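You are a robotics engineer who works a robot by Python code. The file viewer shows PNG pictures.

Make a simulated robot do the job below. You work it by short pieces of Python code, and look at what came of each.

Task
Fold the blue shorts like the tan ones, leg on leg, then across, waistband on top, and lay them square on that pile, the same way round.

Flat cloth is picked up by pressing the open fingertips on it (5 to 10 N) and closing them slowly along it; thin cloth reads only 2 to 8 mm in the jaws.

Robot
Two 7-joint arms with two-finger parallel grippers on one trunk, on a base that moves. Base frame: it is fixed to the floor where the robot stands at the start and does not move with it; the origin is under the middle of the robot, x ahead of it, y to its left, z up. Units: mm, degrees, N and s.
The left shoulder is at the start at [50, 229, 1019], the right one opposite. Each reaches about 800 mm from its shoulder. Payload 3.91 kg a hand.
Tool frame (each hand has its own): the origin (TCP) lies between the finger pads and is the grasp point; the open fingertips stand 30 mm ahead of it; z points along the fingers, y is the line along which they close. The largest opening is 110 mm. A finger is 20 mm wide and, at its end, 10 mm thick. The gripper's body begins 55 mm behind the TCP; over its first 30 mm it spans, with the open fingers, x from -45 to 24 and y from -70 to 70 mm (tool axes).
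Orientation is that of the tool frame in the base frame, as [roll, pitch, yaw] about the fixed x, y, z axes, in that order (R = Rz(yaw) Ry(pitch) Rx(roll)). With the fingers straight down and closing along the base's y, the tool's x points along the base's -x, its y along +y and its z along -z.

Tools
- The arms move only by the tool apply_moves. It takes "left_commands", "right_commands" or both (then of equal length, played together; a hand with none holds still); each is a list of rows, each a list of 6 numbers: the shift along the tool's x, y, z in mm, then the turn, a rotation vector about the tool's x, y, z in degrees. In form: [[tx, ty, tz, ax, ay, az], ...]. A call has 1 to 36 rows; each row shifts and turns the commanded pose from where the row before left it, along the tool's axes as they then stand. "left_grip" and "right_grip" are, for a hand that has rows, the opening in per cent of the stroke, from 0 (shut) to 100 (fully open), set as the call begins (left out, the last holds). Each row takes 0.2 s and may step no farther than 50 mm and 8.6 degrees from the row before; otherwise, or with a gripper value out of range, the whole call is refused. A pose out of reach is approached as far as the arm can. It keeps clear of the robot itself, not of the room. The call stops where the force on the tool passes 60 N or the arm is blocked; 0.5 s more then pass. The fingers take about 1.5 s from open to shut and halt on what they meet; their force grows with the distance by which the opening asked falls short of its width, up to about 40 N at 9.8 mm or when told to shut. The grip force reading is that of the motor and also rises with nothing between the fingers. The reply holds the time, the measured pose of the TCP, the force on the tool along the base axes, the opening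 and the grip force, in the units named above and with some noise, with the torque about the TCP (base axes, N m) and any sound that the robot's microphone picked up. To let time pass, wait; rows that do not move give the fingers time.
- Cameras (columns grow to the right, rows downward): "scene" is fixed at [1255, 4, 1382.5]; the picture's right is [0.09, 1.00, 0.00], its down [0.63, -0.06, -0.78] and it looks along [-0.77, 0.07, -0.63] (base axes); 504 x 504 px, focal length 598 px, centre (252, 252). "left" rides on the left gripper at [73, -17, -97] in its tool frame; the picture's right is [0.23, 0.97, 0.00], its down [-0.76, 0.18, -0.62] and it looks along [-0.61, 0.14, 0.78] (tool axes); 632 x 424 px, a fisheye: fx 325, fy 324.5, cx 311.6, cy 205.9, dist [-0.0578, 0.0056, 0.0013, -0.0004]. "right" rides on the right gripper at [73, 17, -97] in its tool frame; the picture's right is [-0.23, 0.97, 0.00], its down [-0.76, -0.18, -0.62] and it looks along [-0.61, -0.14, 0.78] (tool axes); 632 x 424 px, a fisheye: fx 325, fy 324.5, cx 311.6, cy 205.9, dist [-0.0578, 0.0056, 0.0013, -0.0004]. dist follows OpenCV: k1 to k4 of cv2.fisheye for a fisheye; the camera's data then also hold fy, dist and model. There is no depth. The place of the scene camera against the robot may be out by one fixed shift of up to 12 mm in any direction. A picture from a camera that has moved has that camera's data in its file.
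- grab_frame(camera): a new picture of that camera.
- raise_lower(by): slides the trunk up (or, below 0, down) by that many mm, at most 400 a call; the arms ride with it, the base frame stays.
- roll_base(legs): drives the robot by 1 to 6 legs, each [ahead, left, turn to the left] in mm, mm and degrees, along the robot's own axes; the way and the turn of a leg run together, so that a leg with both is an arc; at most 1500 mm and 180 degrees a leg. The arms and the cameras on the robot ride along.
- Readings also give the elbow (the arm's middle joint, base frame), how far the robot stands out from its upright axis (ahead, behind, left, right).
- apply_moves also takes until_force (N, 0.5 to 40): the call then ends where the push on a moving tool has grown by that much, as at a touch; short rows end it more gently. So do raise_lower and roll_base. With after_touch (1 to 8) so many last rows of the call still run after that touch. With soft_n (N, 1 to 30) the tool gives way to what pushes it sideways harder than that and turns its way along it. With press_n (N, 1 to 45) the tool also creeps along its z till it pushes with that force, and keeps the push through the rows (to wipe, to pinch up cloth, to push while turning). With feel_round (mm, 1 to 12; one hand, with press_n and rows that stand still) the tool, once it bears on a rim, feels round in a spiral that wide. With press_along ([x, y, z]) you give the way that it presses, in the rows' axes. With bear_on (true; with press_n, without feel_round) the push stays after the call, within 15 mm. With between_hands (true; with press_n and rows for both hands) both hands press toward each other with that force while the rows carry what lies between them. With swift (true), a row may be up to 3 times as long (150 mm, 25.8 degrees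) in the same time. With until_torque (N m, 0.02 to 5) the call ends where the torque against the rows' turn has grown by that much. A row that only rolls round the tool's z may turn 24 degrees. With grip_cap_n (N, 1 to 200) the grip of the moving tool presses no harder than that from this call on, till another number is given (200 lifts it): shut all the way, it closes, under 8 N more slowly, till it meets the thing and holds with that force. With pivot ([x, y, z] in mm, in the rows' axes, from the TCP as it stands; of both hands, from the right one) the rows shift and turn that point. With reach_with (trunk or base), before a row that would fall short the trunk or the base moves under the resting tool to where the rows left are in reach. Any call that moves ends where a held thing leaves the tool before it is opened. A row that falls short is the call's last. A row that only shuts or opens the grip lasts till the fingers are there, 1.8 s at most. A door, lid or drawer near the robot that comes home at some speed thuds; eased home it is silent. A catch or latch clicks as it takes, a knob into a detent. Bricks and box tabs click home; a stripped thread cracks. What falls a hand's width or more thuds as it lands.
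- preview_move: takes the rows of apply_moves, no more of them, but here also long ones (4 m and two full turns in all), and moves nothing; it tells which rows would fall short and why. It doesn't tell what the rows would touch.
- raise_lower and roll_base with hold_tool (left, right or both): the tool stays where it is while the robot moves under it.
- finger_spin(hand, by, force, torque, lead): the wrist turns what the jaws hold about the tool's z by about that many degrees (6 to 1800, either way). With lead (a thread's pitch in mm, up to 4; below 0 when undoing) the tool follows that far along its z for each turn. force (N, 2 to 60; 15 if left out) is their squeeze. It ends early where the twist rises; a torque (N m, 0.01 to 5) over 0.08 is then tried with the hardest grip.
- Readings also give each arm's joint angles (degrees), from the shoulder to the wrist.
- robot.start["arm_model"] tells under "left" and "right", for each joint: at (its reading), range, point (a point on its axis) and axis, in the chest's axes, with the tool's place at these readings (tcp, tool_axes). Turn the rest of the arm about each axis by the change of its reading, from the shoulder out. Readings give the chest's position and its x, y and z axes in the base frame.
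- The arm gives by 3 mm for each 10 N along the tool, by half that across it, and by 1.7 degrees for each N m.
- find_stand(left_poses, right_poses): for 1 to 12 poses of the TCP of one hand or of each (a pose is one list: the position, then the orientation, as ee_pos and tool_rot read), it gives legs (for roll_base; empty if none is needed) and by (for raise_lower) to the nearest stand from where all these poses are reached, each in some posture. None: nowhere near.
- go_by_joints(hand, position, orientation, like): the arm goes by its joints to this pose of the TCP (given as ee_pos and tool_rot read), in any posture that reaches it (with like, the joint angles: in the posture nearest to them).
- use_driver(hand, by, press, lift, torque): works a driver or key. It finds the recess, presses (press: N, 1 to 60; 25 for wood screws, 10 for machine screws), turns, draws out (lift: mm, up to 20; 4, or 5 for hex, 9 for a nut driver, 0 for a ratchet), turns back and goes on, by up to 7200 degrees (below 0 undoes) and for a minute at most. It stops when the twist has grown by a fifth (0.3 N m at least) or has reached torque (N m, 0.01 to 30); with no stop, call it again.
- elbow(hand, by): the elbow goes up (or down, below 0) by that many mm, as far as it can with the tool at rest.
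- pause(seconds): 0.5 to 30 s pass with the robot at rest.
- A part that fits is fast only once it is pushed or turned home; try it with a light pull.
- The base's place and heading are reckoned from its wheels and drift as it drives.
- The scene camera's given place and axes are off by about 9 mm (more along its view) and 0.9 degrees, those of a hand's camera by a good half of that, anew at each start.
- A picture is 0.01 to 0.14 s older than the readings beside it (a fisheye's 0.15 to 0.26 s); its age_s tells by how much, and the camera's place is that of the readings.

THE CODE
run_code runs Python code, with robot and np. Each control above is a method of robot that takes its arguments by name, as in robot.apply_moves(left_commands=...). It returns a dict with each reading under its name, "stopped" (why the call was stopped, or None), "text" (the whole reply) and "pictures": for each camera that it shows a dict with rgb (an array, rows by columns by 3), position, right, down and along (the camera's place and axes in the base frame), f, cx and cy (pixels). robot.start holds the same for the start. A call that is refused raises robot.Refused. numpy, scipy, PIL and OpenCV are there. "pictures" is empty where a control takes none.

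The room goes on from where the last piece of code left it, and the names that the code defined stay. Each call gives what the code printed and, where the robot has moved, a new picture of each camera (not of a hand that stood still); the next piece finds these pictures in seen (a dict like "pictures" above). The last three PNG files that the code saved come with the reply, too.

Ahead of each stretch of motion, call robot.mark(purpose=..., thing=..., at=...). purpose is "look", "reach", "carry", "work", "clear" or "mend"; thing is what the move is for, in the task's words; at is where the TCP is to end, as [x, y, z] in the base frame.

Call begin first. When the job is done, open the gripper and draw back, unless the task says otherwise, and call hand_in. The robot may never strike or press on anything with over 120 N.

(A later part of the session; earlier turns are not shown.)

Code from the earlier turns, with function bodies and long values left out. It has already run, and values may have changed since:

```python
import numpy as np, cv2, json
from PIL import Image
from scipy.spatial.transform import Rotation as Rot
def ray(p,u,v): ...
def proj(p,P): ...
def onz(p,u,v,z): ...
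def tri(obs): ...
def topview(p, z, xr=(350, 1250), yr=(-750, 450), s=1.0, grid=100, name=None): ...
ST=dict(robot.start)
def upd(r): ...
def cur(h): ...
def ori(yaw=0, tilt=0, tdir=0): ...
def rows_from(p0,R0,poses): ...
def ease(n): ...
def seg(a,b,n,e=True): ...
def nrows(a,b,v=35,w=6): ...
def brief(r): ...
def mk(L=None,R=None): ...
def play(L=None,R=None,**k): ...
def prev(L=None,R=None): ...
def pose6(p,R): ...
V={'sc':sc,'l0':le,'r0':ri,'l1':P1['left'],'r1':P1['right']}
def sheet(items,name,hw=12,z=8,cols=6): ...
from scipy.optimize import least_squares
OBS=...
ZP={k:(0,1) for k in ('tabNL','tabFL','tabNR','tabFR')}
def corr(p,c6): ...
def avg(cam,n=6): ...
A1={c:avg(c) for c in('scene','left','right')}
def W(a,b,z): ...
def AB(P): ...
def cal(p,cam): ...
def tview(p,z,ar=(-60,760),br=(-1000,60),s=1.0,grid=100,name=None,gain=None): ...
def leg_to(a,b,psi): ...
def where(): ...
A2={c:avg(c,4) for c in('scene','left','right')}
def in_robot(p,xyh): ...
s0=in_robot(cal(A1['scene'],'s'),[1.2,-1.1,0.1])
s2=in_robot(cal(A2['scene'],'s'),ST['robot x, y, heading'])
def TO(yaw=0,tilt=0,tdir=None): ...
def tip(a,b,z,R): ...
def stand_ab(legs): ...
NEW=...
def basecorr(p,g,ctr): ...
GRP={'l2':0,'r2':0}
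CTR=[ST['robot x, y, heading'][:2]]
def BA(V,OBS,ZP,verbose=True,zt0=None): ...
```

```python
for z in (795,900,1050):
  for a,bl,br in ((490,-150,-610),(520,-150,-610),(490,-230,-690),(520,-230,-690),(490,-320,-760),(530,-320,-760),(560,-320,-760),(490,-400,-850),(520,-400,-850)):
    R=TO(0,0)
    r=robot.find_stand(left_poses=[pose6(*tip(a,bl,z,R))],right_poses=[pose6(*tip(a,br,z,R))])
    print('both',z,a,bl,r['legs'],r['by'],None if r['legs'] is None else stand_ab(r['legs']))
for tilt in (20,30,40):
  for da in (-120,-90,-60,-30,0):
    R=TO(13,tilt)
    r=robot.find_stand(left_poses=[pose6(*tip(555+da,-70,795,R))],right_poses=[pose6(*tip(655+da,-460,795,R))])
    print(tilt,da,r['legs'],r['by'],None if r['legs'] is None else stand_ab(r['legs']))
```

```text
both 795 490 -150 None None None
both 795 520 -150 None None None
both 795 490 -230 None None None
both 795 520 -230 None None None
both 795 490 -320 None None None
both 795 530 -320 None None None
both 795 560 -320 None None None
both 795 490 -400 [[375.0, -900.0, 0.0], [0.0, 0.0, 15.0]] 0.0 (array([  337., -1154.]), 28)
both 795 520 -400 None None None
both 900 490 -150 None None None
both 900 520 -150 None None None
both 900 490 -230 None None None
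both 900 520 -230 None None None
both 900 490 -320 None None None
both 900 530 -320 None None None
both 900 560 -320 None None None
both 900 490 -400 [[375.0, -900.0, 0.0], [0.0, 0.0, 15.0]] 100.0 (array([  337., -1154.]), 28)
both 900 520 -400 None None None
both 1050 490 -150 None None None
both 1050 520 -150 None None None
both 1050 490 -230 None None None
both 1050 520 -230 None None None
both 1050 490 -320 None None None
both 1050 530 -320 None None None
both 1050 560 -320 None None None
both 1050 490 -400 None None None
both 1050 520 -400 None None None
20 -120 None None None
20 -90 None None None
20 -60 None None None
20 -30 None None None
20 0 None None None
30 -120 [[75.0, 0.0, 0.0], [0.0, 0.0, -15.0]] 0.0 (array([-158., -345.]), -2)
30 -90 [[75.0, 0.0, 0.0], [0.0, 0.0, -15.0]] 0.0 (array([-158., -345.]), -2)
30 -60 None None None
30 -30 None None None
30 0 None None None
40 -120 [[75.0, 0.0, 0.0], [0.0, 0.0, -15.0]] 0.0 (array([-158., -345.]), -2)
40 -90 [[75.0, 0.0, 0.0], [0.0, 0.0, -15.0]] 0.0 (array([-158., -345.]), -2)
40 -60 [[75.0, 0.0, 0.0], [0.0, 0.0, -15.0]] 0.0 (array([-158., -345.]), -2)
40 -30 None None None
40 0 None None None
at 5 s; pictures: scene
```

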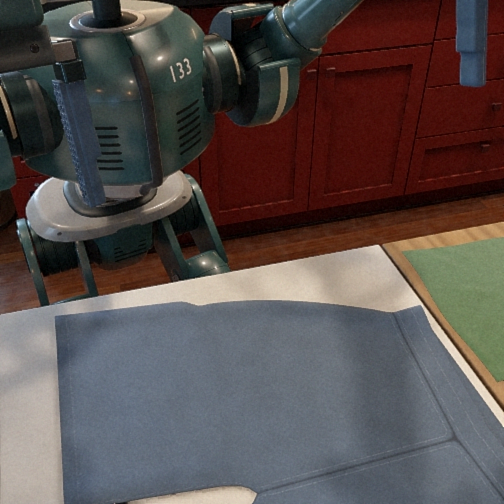

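```python
robot.mark(purpose="reach",thing="far leg of the blue shorts",at=list(map(float,W(645,-460,822))))
r=upd(robot.raise_lower(by=100,hold_tool='both')); brief(r); where()
for tilt in (0,15,30):
  for da in (-120,-90,-60,-30,0):
    R=TO(13,tilt)
    r=robot.find_stand(left_poses=[pose6(*tip(555+da,-70,795,R))],right_poses=[pose6(*tip(655+da,-460,795,R))])
    print(tilt,da,r['legs'],r['by'],None if r['legs'] is None else stand_ab(r['legs']))
```

```text
t 6.8 stopped None
  left [725.4, 293.5, 1199.8] [180.0, 16.1, -156.0] F [0.2, 0.2, -0.1] w 110.0 g 0.0 elb [393.1, 340.0, 1312.9]
  right [931.8, -118.1, 1199.4] [-179.9, 17.9, -155.8] F [0.0, -0.3, -0.2] w 110.0 g 0.0 elb [753.9, -396.1, 1280.1]
base a,b,psi [-230.3 -361.6] 13.0 chest z 1119.7 stands out [540.0, 300.0, 480.0, 480.0]
  left tip [ 216.3  -25.  1171. ] joints [141.6, 38.5, -117.9, 85.2, -62.6, 88.7, -140.5]
  right tip [ 338.9 -468.9 1170.9] joints [130.4, 39.5, -102.7, 81.7, -73.2, 94.5, -139.2]
0 -120 None None None
0 -90 None None None
0 -60 None None None
0 -30 None None None
0 0 None None None
15 -120 None None None
15 -90 None None None
15 -60 None None None
15 -30 None None None
15 0 None None None
30 -120 [[75.0, 0.0, 0.0], [0.0, 0.0, -15.0]] -100.0 (array([-157., -345.]), -2)
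30 -90 [[75.0, 0.0, 0.0], [0.0, 0.0, -15.0]] -100.0 (array([-157., -345.]), -2)
30 -60 None None None
30 -30 None None None
30 0 None None None
at 7 s; pictures: scene
```

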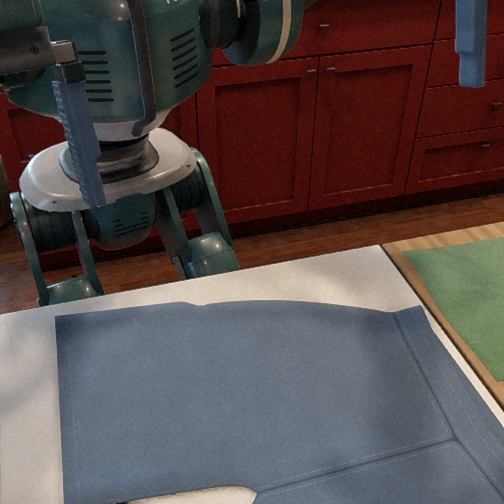

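```python
A3={c:avg(c,4) for c in('scene','left','right')}
scn=cal(A1['scene'],'s')
c1,c2=onz(scn,36,272,0),onz(scn,500,197,0); print('toe kick',c1.round(),c2.round())
e=(c2-c1)/np.linalg.norm(c2-c1); nrm=np.array([e[1],-e[0],0]); print('normal',nrm,np.degrees(np.arctan2(nrm[1],nrm[0])))
def stand_xy(legs):
    x,y,h=ST['robot x, y, heading']
    for f,l,t in legs:
        c,s=np.cos(np.radians(h)),np.sin(np.radians(h)); x+=c*f-s*l; y+=s*f+c*l; h+=t
    return np.array([x,y,0]),h
hd=np.degrees(np.arctan2(-nrm[1],-nrm[0]))
for dep in (100,200,260,320,380,440):
  for off in (450,490):
    m=c1+e*off-nrm*dep+[0,0,1050]; R=ori(hd,0,hd)
    r=robot.find_stand(left_poses=[pose6(m-e*229,R)],right_poses=[pose6(m+e*229,R)])
    if r['legs'] is None: print(dep,None)
    else:
        p,h=stand_xy(r['legs']); print(dep,r['legs'],r['by'],'dist to kick',round((p-c1)@nrm),'rel heading',round((h-hd+180)%360-180))
ims=[cv2.resize(p['scene']['rgb'][y0:y0+220,x0:x0+260],None,fx=2.5,fy=2.5,interpolation=cv2.INTER_CUBIC) for p,x0,y0 in((A1,70,80),(A2,0,100),(A3,0,100))]
Image.fromarray(np.clip(np.vstack([np.hstack(ims[:2]),np.hstack([ims[2],ims[2]*0])]).astype(float)*1.8,0,255).astype(np.uint8)).save('a.png')
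```

```text
toe kick [-403. -605.    0.] [-739. 1223.    0.]
normal [0.98357447 0.18050283 0.        ] 10.399049350370575
100 None
100 None
200 None
200 None
260 None
260 None
320 None
320 None
380 None
380 None
440 None
440 None
at 7 s; pictures: scene, a.png
```

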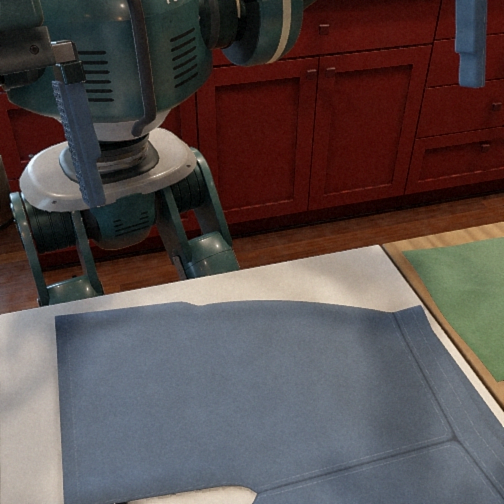

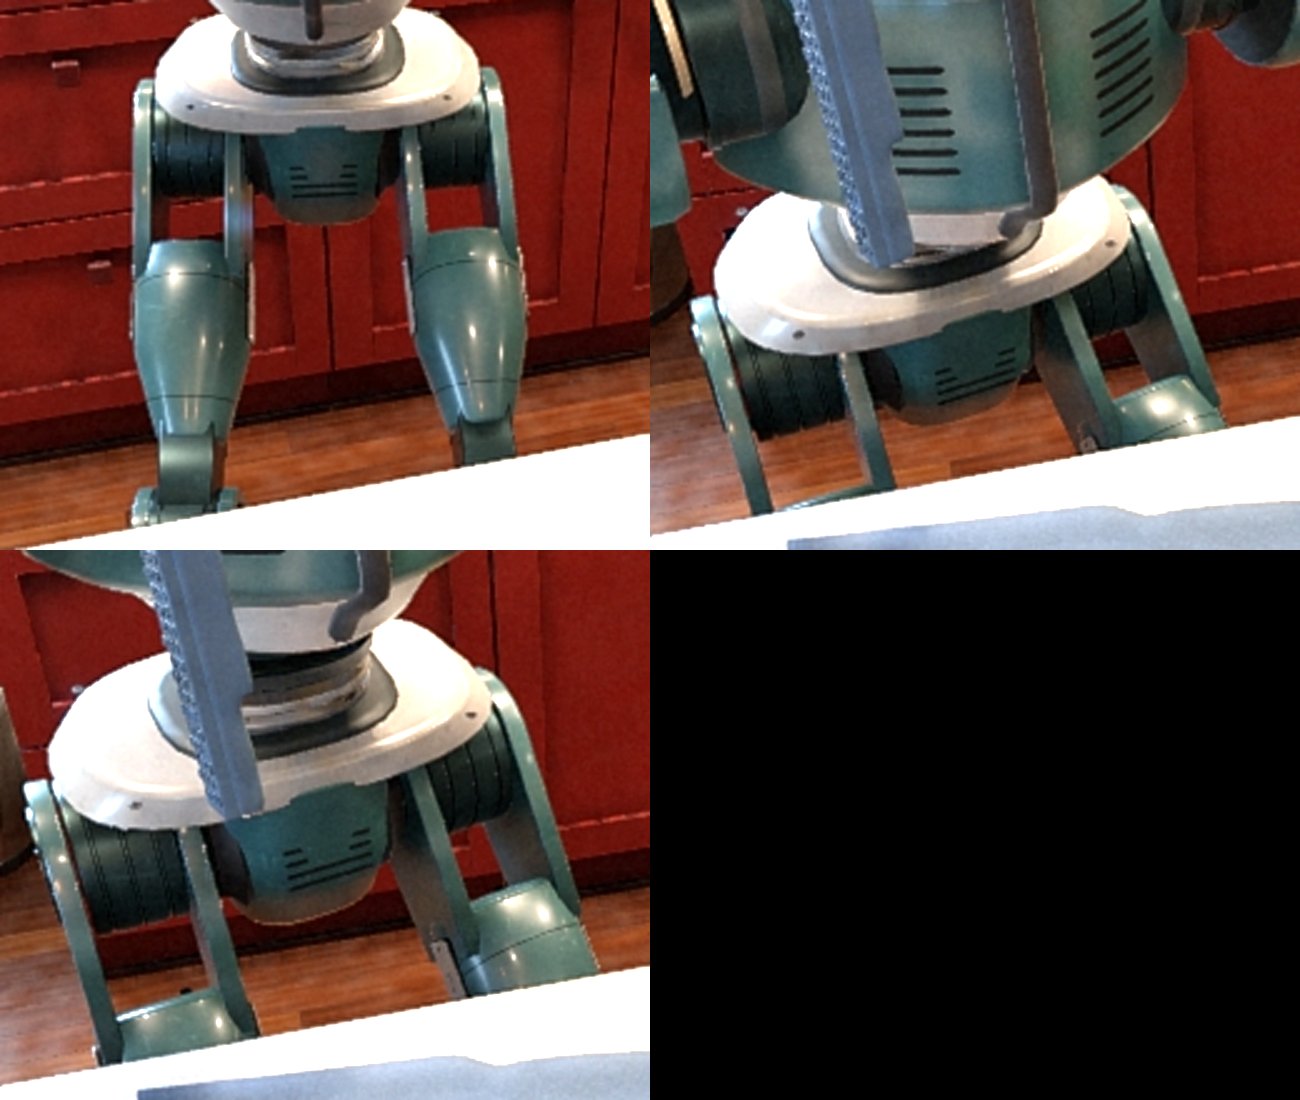

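```python
R=TO(14,14)
gl=tip(543-155,-67,890,R); gr=tip(643-155,-455,890,R)
n=max(nrows(cur('left'),gl),nrows(cur('right'),gr))
Lp,Rp=seg(cur('left'),gl,n),seg(cur('right'),gr,n)
pr=prev(Lp,Rp)
if 'every row' in pr['text']:
    robot.mark(purpose="reach",thing="far leg of the blue shorts",at=list(map(float,W(645,-460,822))))
    r=play(Lp,Rp,left_grip=55,right_grip=55); where()
    leg=leg_to(-75,-361,13); print(leg)
    r=upd(robot.roll_base(legs=[leg])); brief(r); where(); print(r['text'][-300:])
```

```text
every row is in reach
t 9.3 stopped None
  left [902.2, 284.4, 918.9] [-179.9, 14.0, -155.0] F [0.4, -0.2, -0.1] w 60.5 g 0.1 elb [568.0, 284.0, 1168.1]
  right [1076.2, -74.1, 919.7] [179.8, 14.1, -154.9] F [0.2, 0.3, -0.1] w 60.8 g 0.1 elb [812.0, -292.9, 1141.0]
base a,b,psi [-230.3 -361.6] 13.0 chest z 1119.5 stands out [700.0, 300.0, 360.0, 410.0]
  left tip [386.8 -68.7 889.8] joints [101.0, 13.6, -120.8, 51.0, -71.3, 64.2, -145.2]
  right tip [ 487.2 -454.2  890.6] joints [95.5, 24.5, -108.1, 47.6, -80.6, 68.7, -158.5]
[151.46471153592805, -34.37310022428445, 0.0]
t 13.7 stopped stopped in leg 1: the robot was blocked (the scanner: something stands in the base's way); the commanded pose is now the measured one
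  left [977.7, 299.7, 919.4] [-179.9, 14.0, -155.0] F [0.1, 0.1, -0.2] w 60.5 g 0.1 elb [643.1, 298.9, 1168.0]
  right [1151.6, -60.3, 920.1] [179.9, 14.2, -155.0] F [0.0, -0.4, 0.3] w 60.8 g 0.1 elb [886.9, -278.9, 1142.0]
base a,b,psi [-150.  -360.2] 12.7 chest z 1119.4 stands out [700.0, 300.0, 360.0, 410.0]
  left tip [463.9 -68.5 890.3] joints [101.1, 13.8, -120.8, 51.2, -71.4, 64.1, -145.1]
  right tip [ 563.9 -455.5  891. ] joints [95.6, 24.6, -108.1, 47.8, -80.6, 68.6, -158.4]
out: [700.0, 300.0, 360.0, 410.0]
chest position: [438.2, -105.3, 1119.4]
chest axes: [[0.9132, 0.4075, 0.0], [-0.4075, 0.9132, 0.0], [0.0, 0.0, 1.0]]
stops so far: 1
stopped in leg 1: the robot was blocked (the scanner: something stands in the base's way); the commanded pose is now the measured one
at 14 s; pictures: scene, right, left
```

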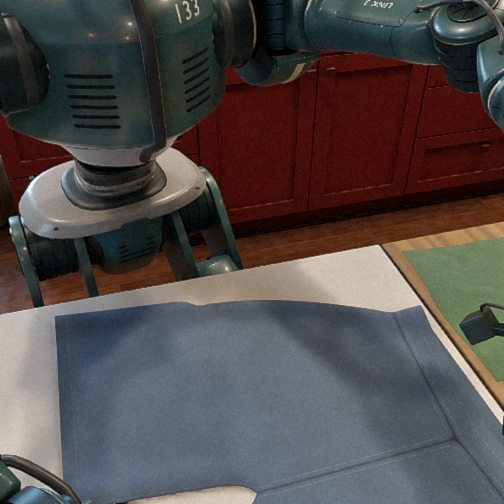

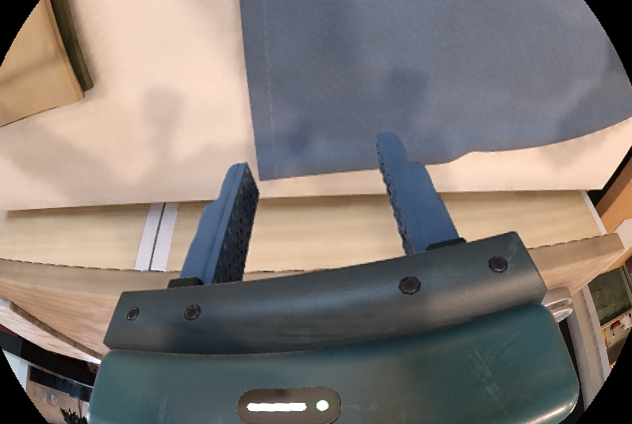

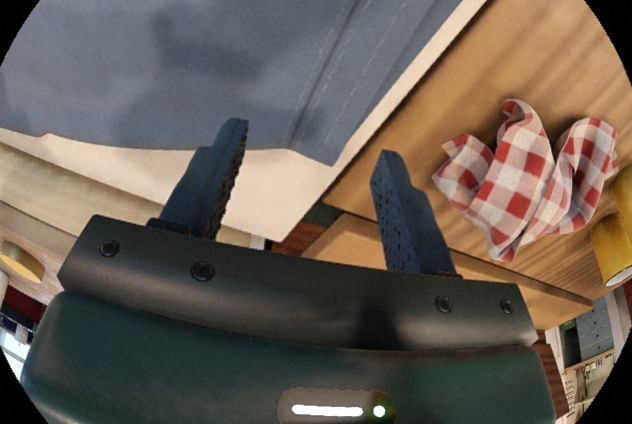

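```python
A4={c:avg(c,4) for c in('scene','left','right')}
V['l4']=A4['left'];V['r4']=A4['right']; GRP.update({'l4':1,'r4':1}); CTR.append(ST['robot x, y, heading'][:2])
NEW={'hemF_out':{'r4':(259,180)},'waistF':{'l4':(333,166)},'tabFL':{'l4':(279,242),'r4':(601,189)},'tanWL':{'r4':(84,100)},'seamF':{'l4':(288,148),'l2':(231,117),'l1':(312,207)}}
sheet([(f'{k[:8]}/{c}',V[c],*uv) for k,o in NEW.items() for c,uv in o.items()]+[('ftip',V['l4'],240,119),('ftip',V['l4'],388,151),('ftip',V['r4'],240,164),('ftip',V['r4'],386,133)],'s1.png',cols=6)
a=tview(cal(A4['left'],'l'),798,ar=(430,730),br=(-300,40),s=2,grid=50)
b=tview(cal(A4['right'],'r'),798,ar=(430,730),br=(-640,-300),s=2,grid=50)
Image.fromarray(np.hstack([a,b])).save('a.png')
```

```text
at 14 s; pictures: s1.png, a.png
```

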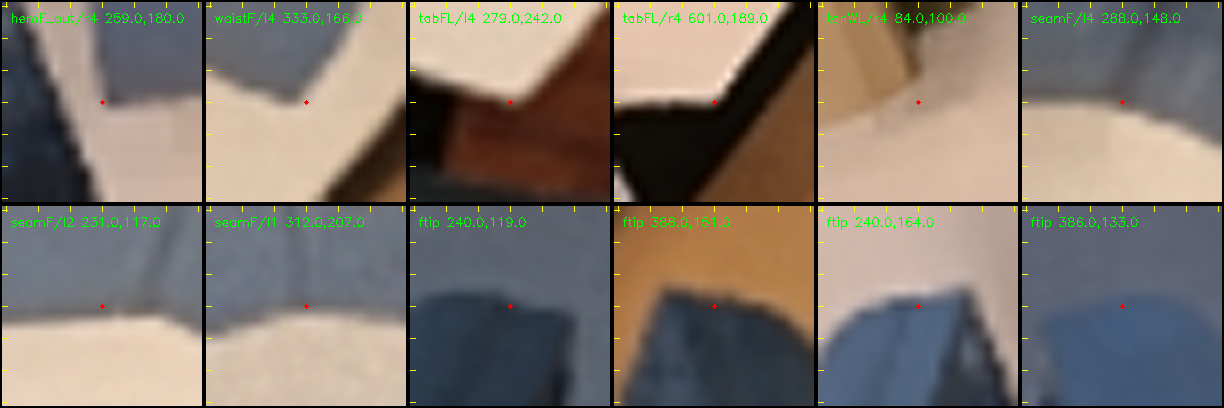

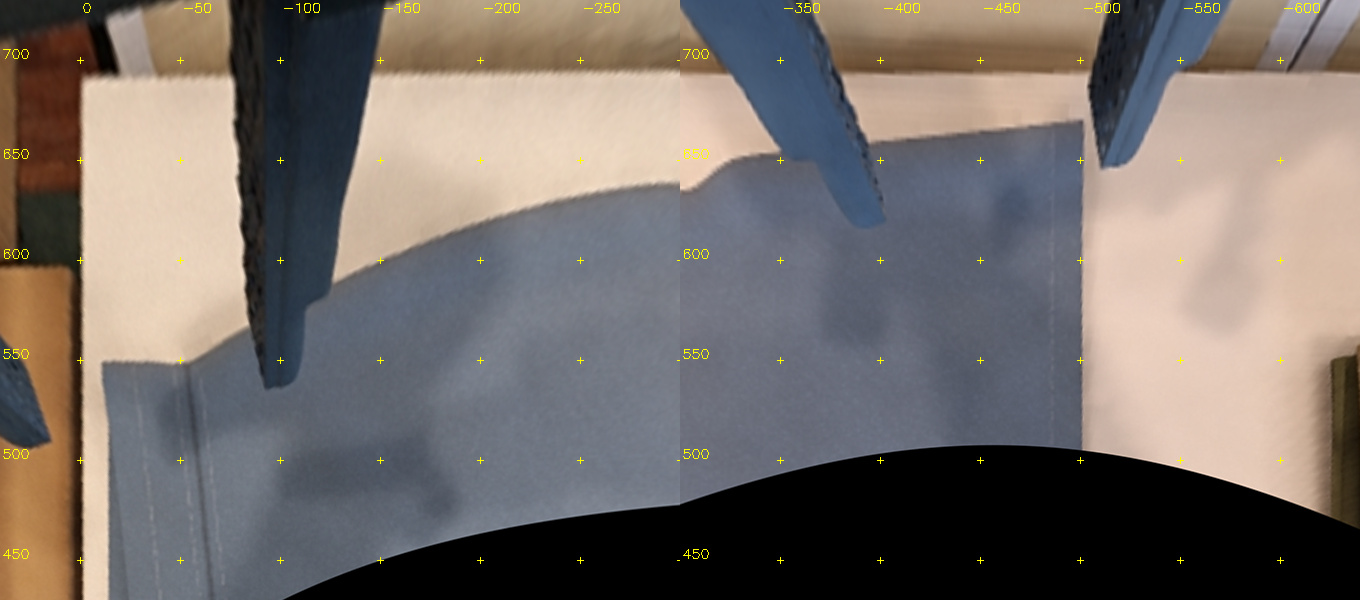

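```python
NEW={'hemF_out':{'r4':(259.3,180.8)},'waistF':{'l4':(331.7,166.6)},'tabFL':{'l4':(280,242.3),'r4':(601.6,189.5)},'tanWL':{'r4':(84,98.5)}}
for k,o in NEW.items(): OBS[k].update(o)
C,zt,zp,D,G,PT=BA(V,OBS,ZP)
# fingertip inner near corners in the tool frame
for h,uvs in (('left',[(248,120),(381.7,148.5)]),('right',[(246.3,161.5),(375.5,135)])):
    p,Rr=cur(h); q=cal(A4[h],h)
    for uv in uvs:
        o,d=ray(q,*uv); o=Rr.inv().apply(o-p); d=Rr.inv().apply(d)
        print(h,(o+d*(30-o[2])/d[2]).round(1))
print(onz(corr(A4['right'],C['r']),259.3,180.8,800).round(),AB(onz(corr(A4['right'],C['r']),259.3,180.8,800)).round(1),AB(onz(corr(A4['left'],C['l']),331.7,166.6,801)).round(1))
def shoulder(h,z=None):
    c=np.array(ST['chest position']); ax=np.array(ST['chest axes'])
    s=c+50*ax[0]+(229 if h=='left' else -229)*ax[1]
    if z: s[2]=z
    return s
for h,(a,b) in(('left',(548,-68)),('right',(651,-456))):
    print(h,AB(shoulder(h)).round())
    for t in (26,28,30,32,34):
        p,Rr=tip(a,b,795,TO(14,t)); print(t,[round(np.linalg.norm(p-Rr.apply([0,0,190])-shoulder(h,z))) for z in(1119,1034,1019)])
```

```text
cost 27.02182991410388 zt 795.499459338267 3.4713076726671916 zp 819.8410520034765 4.207593109336001
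{'s': array([ 0.25,  0.1 , -0.45,  2.8 , -5.53, 13.33]), 'l': array([-0.37,  0.03, -0.28,  0.36,  1.73,  3.  ]), 'r': array([ 0.71, -0.16,  0.04, -3.1 , -0.65, -3.75])} G [[ 4.68 -1.55  0.1 ]
 [ 2.58 -1.89  0.05]]
hemN_out [  29.6 -500.2  801.7] [3.3 3.2 3.5]
waistN [150.5 -17.2 807.3] [3.2 3.  3.5]
seamN [150.2 -57.7 804.1] [3.2 2.9 3.5]
T [348.  -79.1 800.5] [3.8 3.2 3.5]
crotch [ 348.1 -308.9  798.1] [3.9 3.2 3.5]
hemN_in [ 310.8 -500.1  800.3] [4.9 3.6 4.1]
hemF_out [ 664.9 -500.7  803.8] [6.5 4.3 4.2]
waistF [544.7 -16.5 804.9] [5. 4. 4.]
tabNL [ -3.5  -1.8 795.1] [2.9 2.9 3.6]
tabFL [697.4  -2.  795.8] [5.8 4.5 3.5]
matN [ 24.8  22.5 797.6] [2.9 2.9 3.7]
matF [289.4  16.3 797.2] [3.6 3.3 3.6]
hemF_in [ 380.4 -498.8  802.5] [7.3 3.9 5.3]
tabNR [  -3.7 -936.4  795.5] [4.8 6.2 3.6]
tabFR [ 696.8 -935.3  795.6] [8.7 6.3 3.6]
tanNL [ 283.5 -629.9  820.5] [5.2 4.  4.4]
tanNR [ 285.5 -906.9  818.5] [5.6 6.  4.9]
tanWR [ 552.  -813.1  820.5] [7.  5.1 4.7]
tanWL [ 549.9 -620.7  820.7] [5.6 4.2 3.8]
tanNotch [ 481.9 -839.2  819.1] [6.5 5.1 4.5]
tanHR [ 481.8 -910.4  819.8] [7.3 6.6 5.8]
grNL [ 290.6 -619.9  800. ] [5.7 4.  4.9]
left [ 10.1 -29.4  30. ]
left [10.1 30.8 30. ]
right [ 11.8 -32.9  30. ]
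right [11.7 27.9 30. ]
[1269.  -80.  800.] [ 668.3 -499.8  800. ] [546.9 -12.7 801. ]
left [-153. -127. 1119.]
26 [622, 610, 609]
28 [616, 604, 603]
30 [610, 597, 596]
32 [605, 591, 590]
34 [600, 585, 584]
right [ -52. -574. 1119.]
26 [630, 618, 618]
28 [624, 612, 611]
30 [618, 605, 604]
32 [613, 599, 598]
34 [607, 593, 592]
at 14 s; pictures: none, as the robot has not moved
```

```python
gl=tip(547,-66,820,TO(14,32)); gr=tip(651,-456,820,TO(14,36))
n=7
Lp,Rp=seg(cur('left'),gl,n),seg(cur('right'),gr,n)
pr=prev(Lp+[tip(547,-66,797,TO(14,32)),tip(553,-90,797,TO(14,32))],Rp+[tip(651,-456,797,TO(14,36)),tip(645,-432,797,TO(14,36))])
if 'every row' in pr['text']:
    robot.mark(purpose="reach",thing="far leg of the blue shorts",at=list(map(float,gr[0])))
    r=play(Lp,Rp); where()
    A5={c:avg(c,3) for c in('left','right')}
    a=tview(cal(A5['left'],'l'),803,ar=(480,640),br=(-150,20),s=3.5,grid=20)
    b=tview(cal(A5['right'],'r'),803,ar=(560,720),br=(-550,-380),s=3.5,grid=20)
    Image.fromarray(np.hstack([a,b])).save('a.png')
```

```text
every row is in reach
t 15.5 stopped None
  left [1051.3, 314.2, 845.7] [179.9, 32.0, -154.8] F [0.0, -0.1, 0.3] w 60.5 g 0.0 elb [673.1, 250.9, 1094.1]
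  right [1227.8, -47.5, 844.3] [179.9, 35.8, -154.8] F [0.1, 0.0, 0.1] w 60.8 g 0.1 elb [882.0, -250.0, 1076.1]
base a,b,psi [-150.  -360.2] 12.7 chest z 1119.4 stands out [770.0, 300.0, 300.0, 380.0]
  left tip [547.2 -66.5 820.3] joints [87.3, 3.2, -123.1, 30.6, -80.9, 43.4, -144.6]
  right tip [ 651.  -455.4  820. ] joints [82.7, 19.2, -106.4, 32.0, -87.5, 39.3, -163.3]
at 15 s; pictures: scene, right, left, a.png
```

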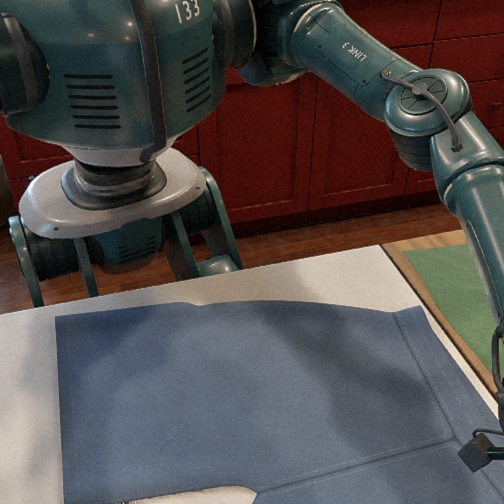

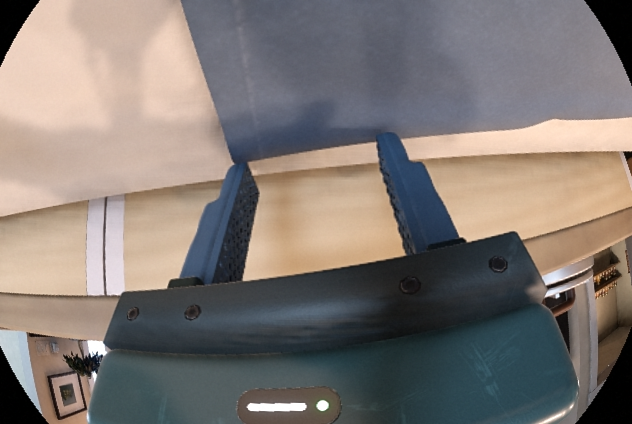

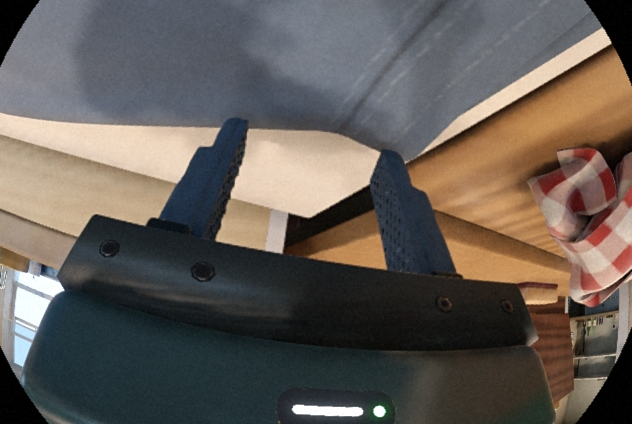

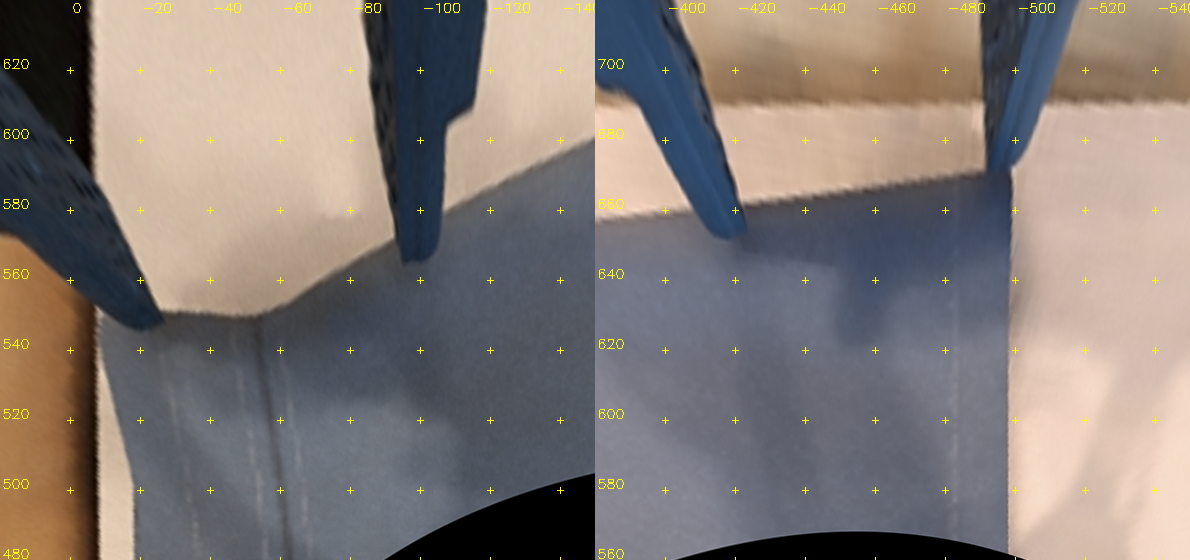

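```python
def down_in(h): return cur(h)[1].inv().apply([0,0,-1.])
pa=(down_in('left')+down_in('right')); pa/=np.linalg.norm(pa); print(pa)
robot.mark(purpose="reach",thing="far leg of the blue shorts",at=list(map(float,tip(651,-455,805,TO(14,36))[0])))
Lp=seg(cur('left'),tip(546,-67,814,TO(14,32)),2)+[tip(546,-67,814,TO(14,32))]*4
Rp=seg(cur('right'),tip(650,-454,814,TO(14,36)),2)+[tip(650,-454,814,TO(14,36))]*4
r=play(Lp,Rp,press_n=7,press_along=list(map(float,pa))); where(); print(r['text'][-400:])
```

```text
[ 0.55774511 -0.00144864  0.83001102]
t 16.8 stopped None
  left [1049.5, 313.8, 836.2] [179.9, 32.4, -154.6] F [-0.8, -0.5, 7.5] w 60.5 g 0.1 elb [673.1, 249.0, 1087.0]
  right [1226.8, -47.6, 837.1] [-179.7, 36.8, -154.6] F [-0.1, -0.4, 7.7] w 60.8 g 0.1 elb [881.0, -250.0, 1071.0]
base a,b,psi [-150.  -360.3] 12.7 chest z 1119.5 stands out [770.0, 300.0, 300.0, 380.0]
  left tip [545.6 -66.4 810.9] joints [86.0, 2.9, -123.3, 29.9, -81.4, 42.2, -144.2]
  right tip [ 650.5 -455.3  813.1] joints [81.8, 19.1, -107.0, 32.2, -88.5, 37.4, -162.2]
t joints allow a turn about the tool's z of: [20.0, -320.0]
right joints allow a turn about the tool's z of: [330.0, -10.0]
trunk travel left (down, up): [-339.0, 164.0]
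robot x, y, heading: [439.5, -103.7, 24.0]
stands out: [770.0, 300.0, 300.0, 380.0]
chest position: [436.8, -106.1, 1119.5]
chest axes: [[0.9132, 0.4075, 0.002], [-0.4075, 0.9132, -0.0001], [-0.0019, -0.0007, 1.0]]
stops so far: 1
at 17 s; pictures: scene, right, left
```

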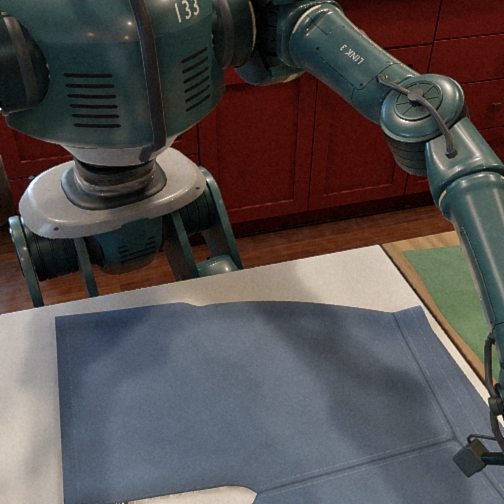

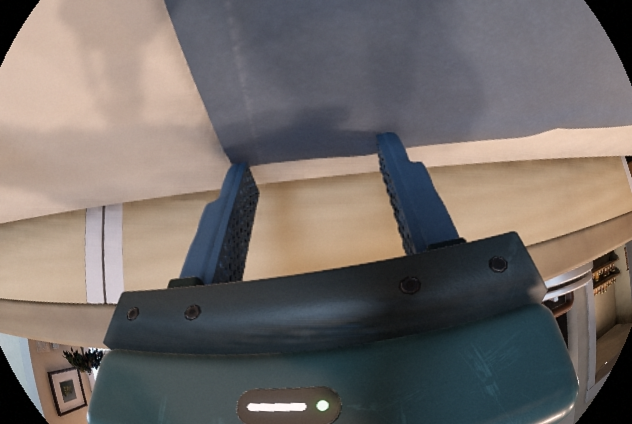

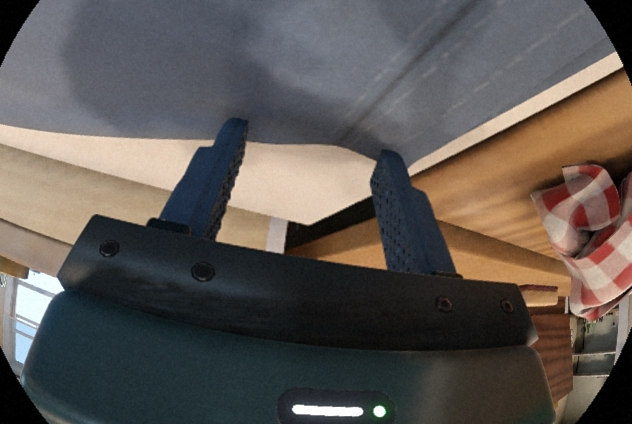

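```python
robot.mark(purpose="reach",thing="far leg of the blue shorts",at=list(map(float,tip(645,-432,812,TO(14,36))[0])))
rowsL=[[0,-24/7,0,0,0,0]]*7+[[0]*6]*3; rowsR=[[0,24/7,0,0,0,0]]*7+[[0]*6]*3
r=upd(robot.apply_moves(left_commands=rowsL,right_commands=rowsR,left_grip=0,right_grip=0,press_n=7,press_along=list(map(float,pa)),grip_cap_n=7.5)); brief(r); where(); print(r['text'][-200:])
```

```text
t 21.3 stopped None
  left [1059.6, 293.4, 835.7] [-180.0, 32.2, -154.3] F [-0.6, 0.5, 7.2] w 5.0 g 15.4 elb [681.0, 225.9, 1078.0]
  right [1216.7, -25.0, 837.3] [179.8, 36.6, -154.7] F [-0.4, 0.2, 6.8] w 5.9 g 27.7 elb [879.9, -240.0, 1073.1]
base a,b,psi [-150.  -360.2] 12.7 chest z 1119.4 stands out [770.0, 300.0, 300.0, 370.0]
  left tip [551.4 -88.4 810.3] joints [84.3, -1.6, -122.2, 23.9, -80.8, 44.1, -145.5]
  right tip [ 644.9 -431.   813.2] joints [82.2, 17.2, -107.7, 32.9, -89.8, 37.9, -158.7]
03.6, 24.0]
stands out: [770.0, 300.0, 300.0, 370.0]
chest position: [437.0, -106.0, 1119.4]
chest axes: [[0.9132, 0.4076, 0.0017], [-0.4076, 0.9132, -0.0002], [-0.0016, -0.0005, 1.0]]
stops so far: 1
at 21 s; pictures: scene, right, left
```

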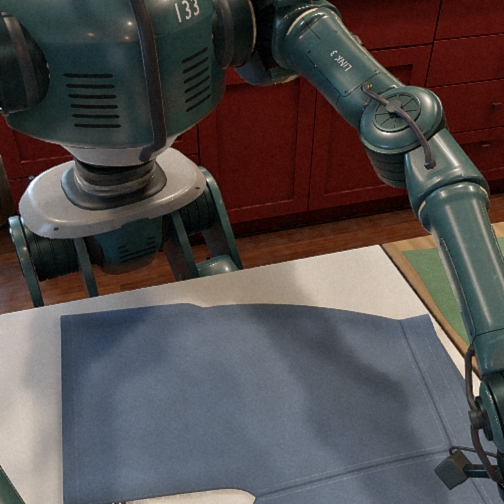

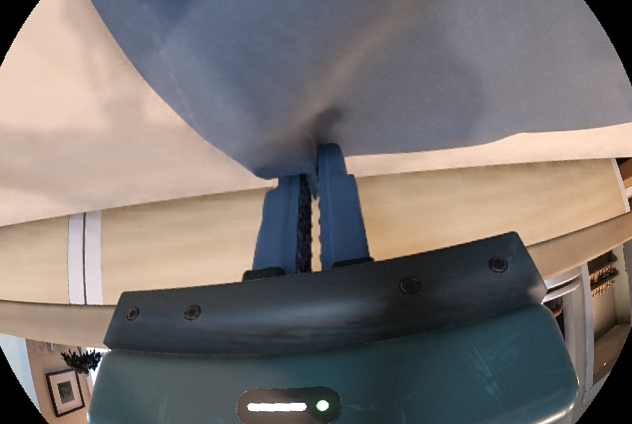

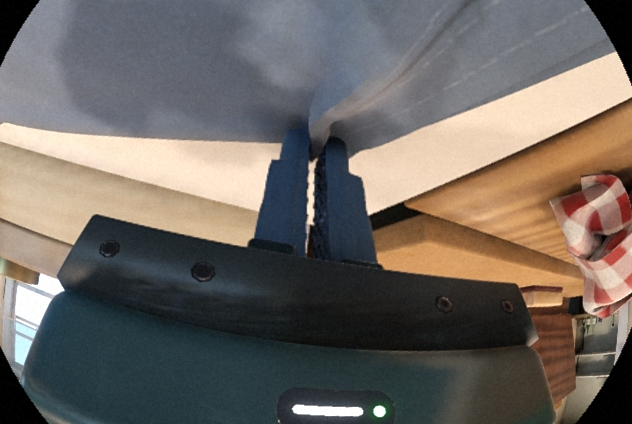

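```python
A6={c:avg(c,3) for c in('scene','left','right')}
C,zt,zp,D,G,PT=BA(V,OBS,ZP,zt0=800)
tview(cal(A6['scene'],'s'),807,ar=(-30,460),br=(-560,40),s=2.2,grid=50,name='a.png',gain=(45,2))
Image.fromarray(np.hstack([cv2.resize(np.clip(A6[c]['rgb'][60:260,200:420].astype(float)*1.7,0,255).astype(np.uint8),None,fx=3,fy=3,interpolation=cv2.INTER_CUBIC) for c in('left','right')])).save('b.png')
```

```text
cost 27.792984043247927 zt 799.6538238132523 0.9818449641326494 zp 823.2161260112327 3.228096250332892
{'s': array([ 0.33,  0.12, -0.49,  2.65, -7.56, 14.67]), 'l': array([-0.42, -0.  , -0.27,  0.06,  2.89,  1.77]), 'r': array([ 0.69, -0.13,  0.08, -2.39,  0.57, -5.35])} G [[ 3.78 -1.68  0.11]
 [ 1.47 -2.01  0.07]]
hemN_out [  28.9 -498.9  805.1] [3.3 3.  2.1]
waistN [149.3 -17.6 811.2] [3.1 2.9 1.6]
seamN [149. -58. 808.] [3.1 2.9 1.5]
T [346.2 -79.4 804.4] [3.6 3.2 1.7]
crotch [ 346.4 -308.3  801.8] [3.8 3.1 1.9]
hemN_in [ 309.  -498.8  804.1] [4.7 3.5 2.8]
hemF_out [ 661.7 -499.4  807.7] [6.  4.2 2.7]
waistF [542.2 -17.2 808.9] [4.7 3.9 2.3]
tabNL [ -4.1  -2.3 799.2] [2.9 2.8 1.3]
tabFL [694.3  -2.6 799.8] [5.4 4.4 1.3]
matN [ 24.1  21.9 801.7] [2.9 2.9 1.7]
matF [287.9  15.7 801.2] [3.5 3.2 1.6]
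hemF_in [ 377.9 -497.5  806.7] [7.  3.8 4.1]
tabNR [  -4.7 -932.8  799.7] [4.6 5.6 1.4]
tabFR [ 693.1 -932.   799.7] [8.  5.9 1.4]
tanNL [ 281.9 -628.2  823.9] [5.1 3.8 3.4]
tanNR [ 283.9 -904.3  821.9] [5.4 5.7 4.1]
tanWR [ 549.4 -810.8  824. ] [6.6 4.8 3.7]
tanWL [ 548.  -619.1  823.7] [5.3 4.1 3. ]
tanNotch [ 479.6 -836.8  822.6] [6.2 4.8 3.6]
tanHR [ 479.5 -907.7  823.2] [7.  6.4 5.1]
grNL [ 289.  -618.2  803.6] [5.5 3.9 3.9]
at 21 s; pictures: a.png, b.png
```

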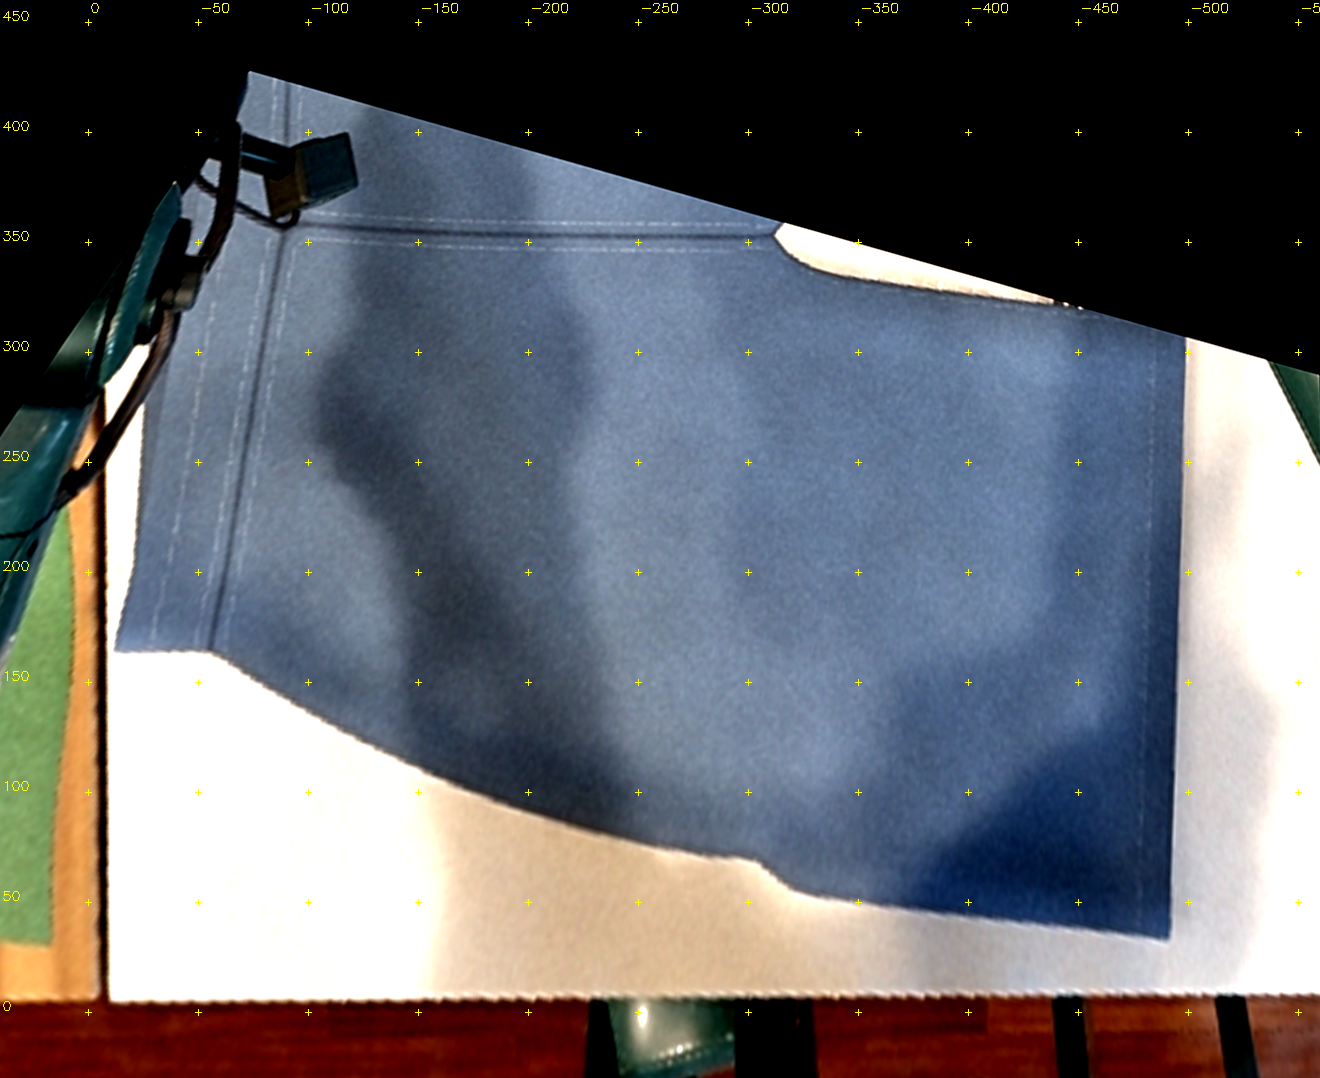

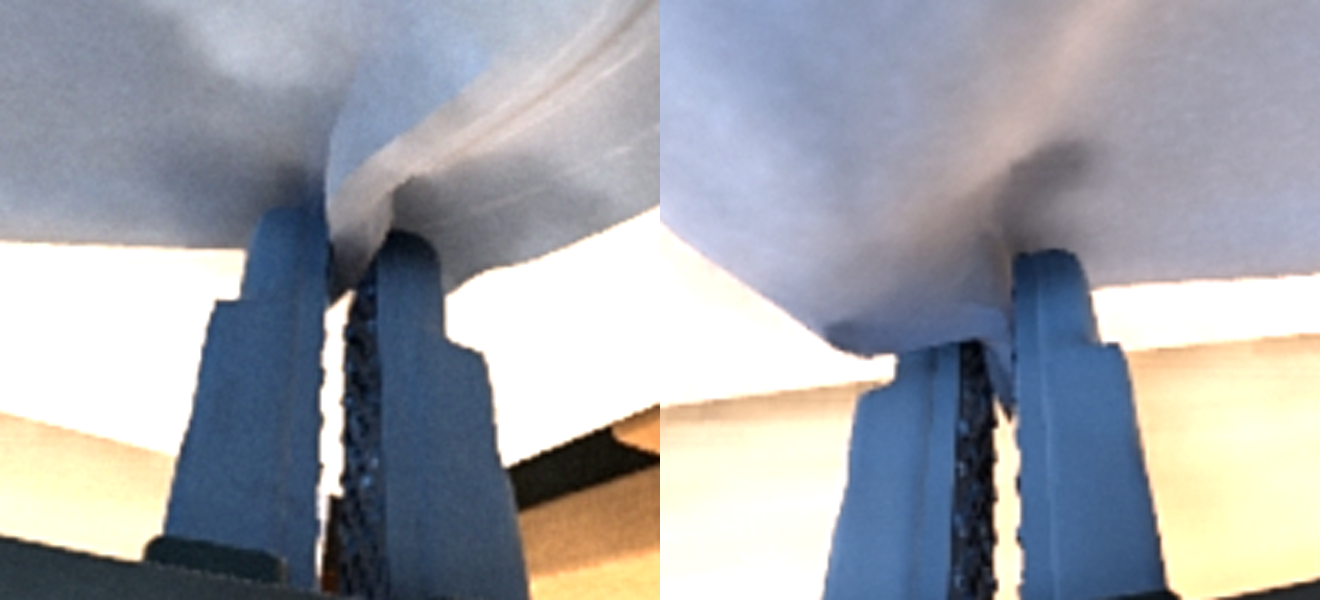

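```python
def bar_pose(PL,PR,phiL,phiR,incl=1.0):
    # PL,PR: tip places (a,b,z); jaws close along the line between them
    A_,B_=W(*PL),W(*PR); y=A_-B_; y[2]*=incl; y/=np.linalg.norm(y)
    f=np.cross(y,[0,0,1.]); f/=np.linalg.norm(f); d=np.cross(y,f)
    if d[2]>0: d=-d
    out=[]
    for P,ph in((A_,phiL),(B_,phiR)):
        z=np.cos(np.radians(ph))*d+np.sin(np.radians(ph))*f; x=np.cross(y,z)
        R=Rot.from_matrix(np.stack([x,y,z],1)); out.append((P-30*z,R))
    return out
def tipab(h):
    p,R=cur(h); return AB(p+R.apply([0,0,30]))
L0,R0=tipab('left'),tipab('right')
L1=np.array([355+98,-87,812+143.]); R1=np.array([350+140,-426,812+226.])
Lp=[];Rp=[]
for s in ease(10):
    lift=np.array([0,0,14*np.sin(np.pi*s)*(1-s)])
    a,b=bar_pose(L0+(L1-L0)*s+lift,R0+(R1-R0)*s+lift,32+6*s,36.5+4*s,0.7); Lp.append(a);Rp.append(b)
print(np.linalg.norm(L0-R0),np.linalg.norm(L1-R1))
pr=prev(Lp,Rp)
if 'every row' in pr['text']:
    robot.mark(purpose="work",thing="fold the blue shorts leg on leg",at=list(map(float,W(75,-423,840))))
    r=play(Lp,Rp,left_grip=0,right_grip=0,grip_cap_n=30); where()
```

```text
355.1035743324502 350.9686595694835
every row is in reach
t 24.0 stopped None
  left [958.3, 280.2, 973.6] [-167.5, 37.0, -155.0] F [1.0, -0.2, -0.4] w 3.4 g 39.6 elb [568.1, 362.1, 1211.2]
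  right [1061.1, -43.7, 1056.3] [-167.0, 39.4, -154.0] F [0.1, 0.4, -0.7] w 3.7 g 40.3 elb [857.1, -343.2, 1245.0]
base a,b,psi [-150.  -360.2] 12.7 chest z 1120.3 stands out [660.0, 300.0, 450.0, 460.0]
  left tip [452.6 -87.6 950.2] joints [111.6, 31.0, -122.6, 86.3, -96.2, 39.0, -120.4]
  right tip [ 491.  -425.1 1033.7] joints [119.8, 34.1, -116.4, 96.0, -107.9, 70.5, -112.1]
at 24 s; pictures: scene, right, left
```

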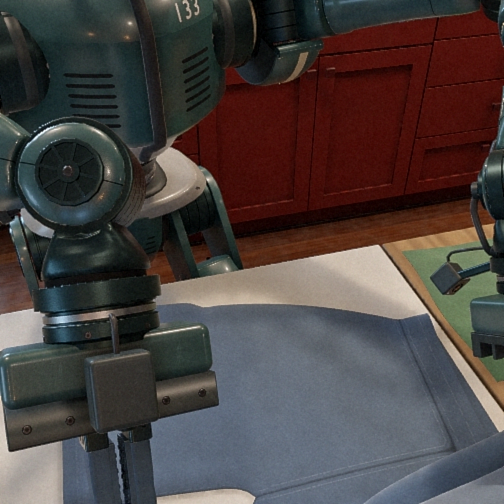

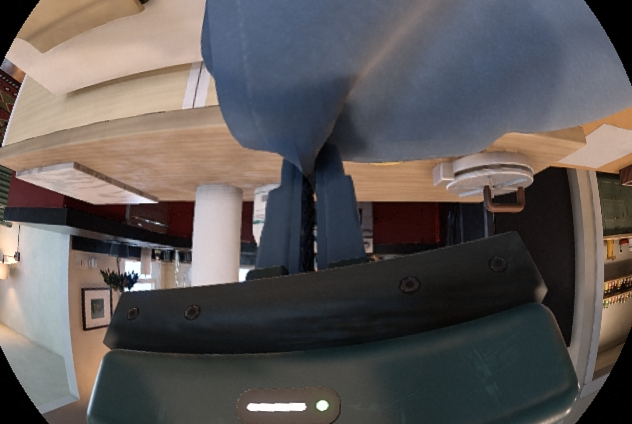

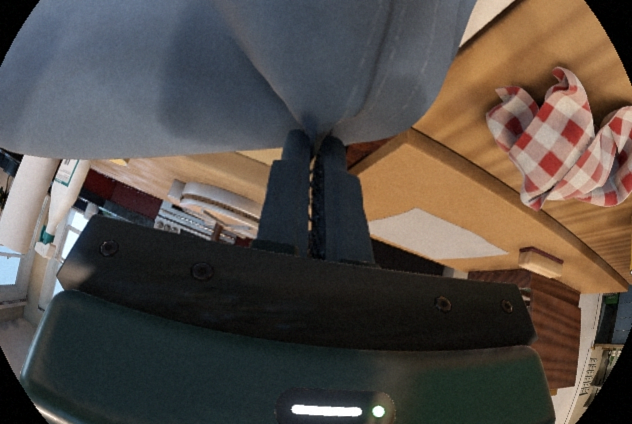

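```python
L0,R0=tipab('left')[:2],tipab('right')[:2]
L1,R1=np.array([258,-85.]),np.array([212,-420.])
ang=np.arctan2(*(L1-R1)[::-1])-np.arctan2(*(L0-R0)[::-1])
Rm=np.array([[np.cos(ang),-np.sin(ang)],[np.sin(ang),np.cos(ang)]])
x,y,h=ST['robot x, y, heading']; b0=AB([x,y,0])[:2]
b1=Rm@(b0-(L0+R0)/2)+(L1+R1)/2; psi=h-11.3+np.degrees(ang)
leg=leg_to(*b1,psi); print(b1,psi,leg)
r=upd(robot.roll_base(legs=[leg])); brief(r); where()
```

```text
[-393.16219684 -199.54856538] -1.5999599731999297 [-227.08843651742293, 183.88725683457525, -14.299959973199929]
t 27.2 stopped None
  left [770.4, 247.9, 973.4] [-167.6, 37.0, -169.6] F [0.6, -0.3, -0.4] w 3.4 g 40.2 elb [412.1, 424.0, 1211.0]
  right [790.2, -91.4, 1055.2] [-167.0, 39.3, -168.2] F [0.0, 0.2, -0.8] w 3.7 g 39.8 elb [518.9, -331.0, 1244.9]
base a,b,psi [-389.6 -203.2] -1.7 chest z 1120.1 stands out [660.0, 300.0, 450.0, 460.0]
  left tip [260.9 -87.1 950. ] joints [111.6, 31.1, -122.6, 86.3, -96.1, 38.9, -120.9]
  right tip [ 214.9 -423.5 1032.6] joints [119.8, 34.2, -116.4, 96.1, -108.0, 70.4, -112.1]
at 27 s; pictures: scene, right, left
```

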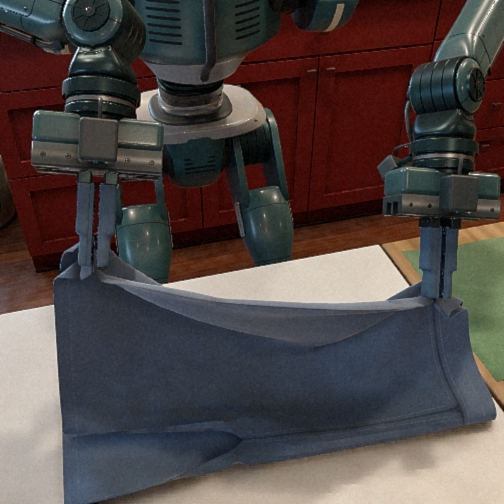

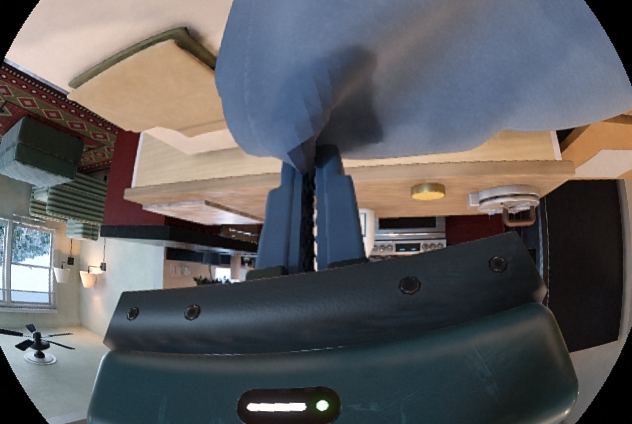

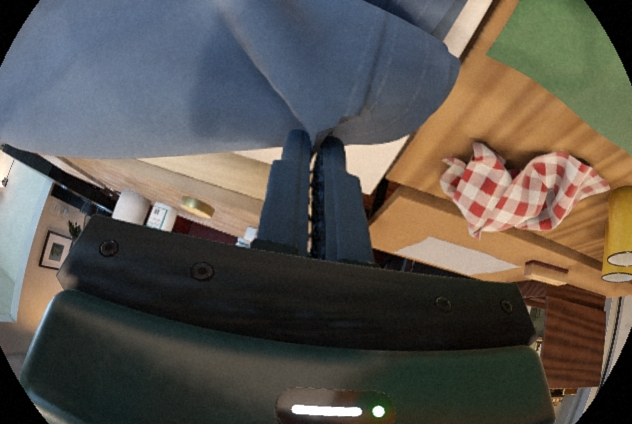

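```python
A7={c:avg(c,4) for c in('scene','left','right')}
def show_scene(p,name,pts=(),crop=(0,150,504,504),z=2.6,g=1.5):
    x0,y0,x1,y1=crop
    im=cv2.resize(np.clip(p['rgb'][y0:y1,x0:x1].astype(float)*g,0,255).astype(np.uint8),None,fx=z,fy=z,interpolation=cv2.INTER_CUBIC)
    q=cal(p,'s')
    for P in pts:
        u,v=proj(q,P); cv2.circle(im,(int((u-x0+.5)*z),int((v-y0+.5)*z)),3,(255,0,0),-1)
    Image.fromarray(im).save(name)
def fingerpts(h):
    p,R=cur(h); w=ST[h+'_gripper_width']/2
    return [p+R.apply([x,s*y,30]) for x in(-10,10) for s in(-1,1) for y in(w,w+10)]
show_scene(A7['scene'],'a.png',fingerpts('left')+fingerpts('right'))
```

```text
at 28 s; pictures: a.png
```

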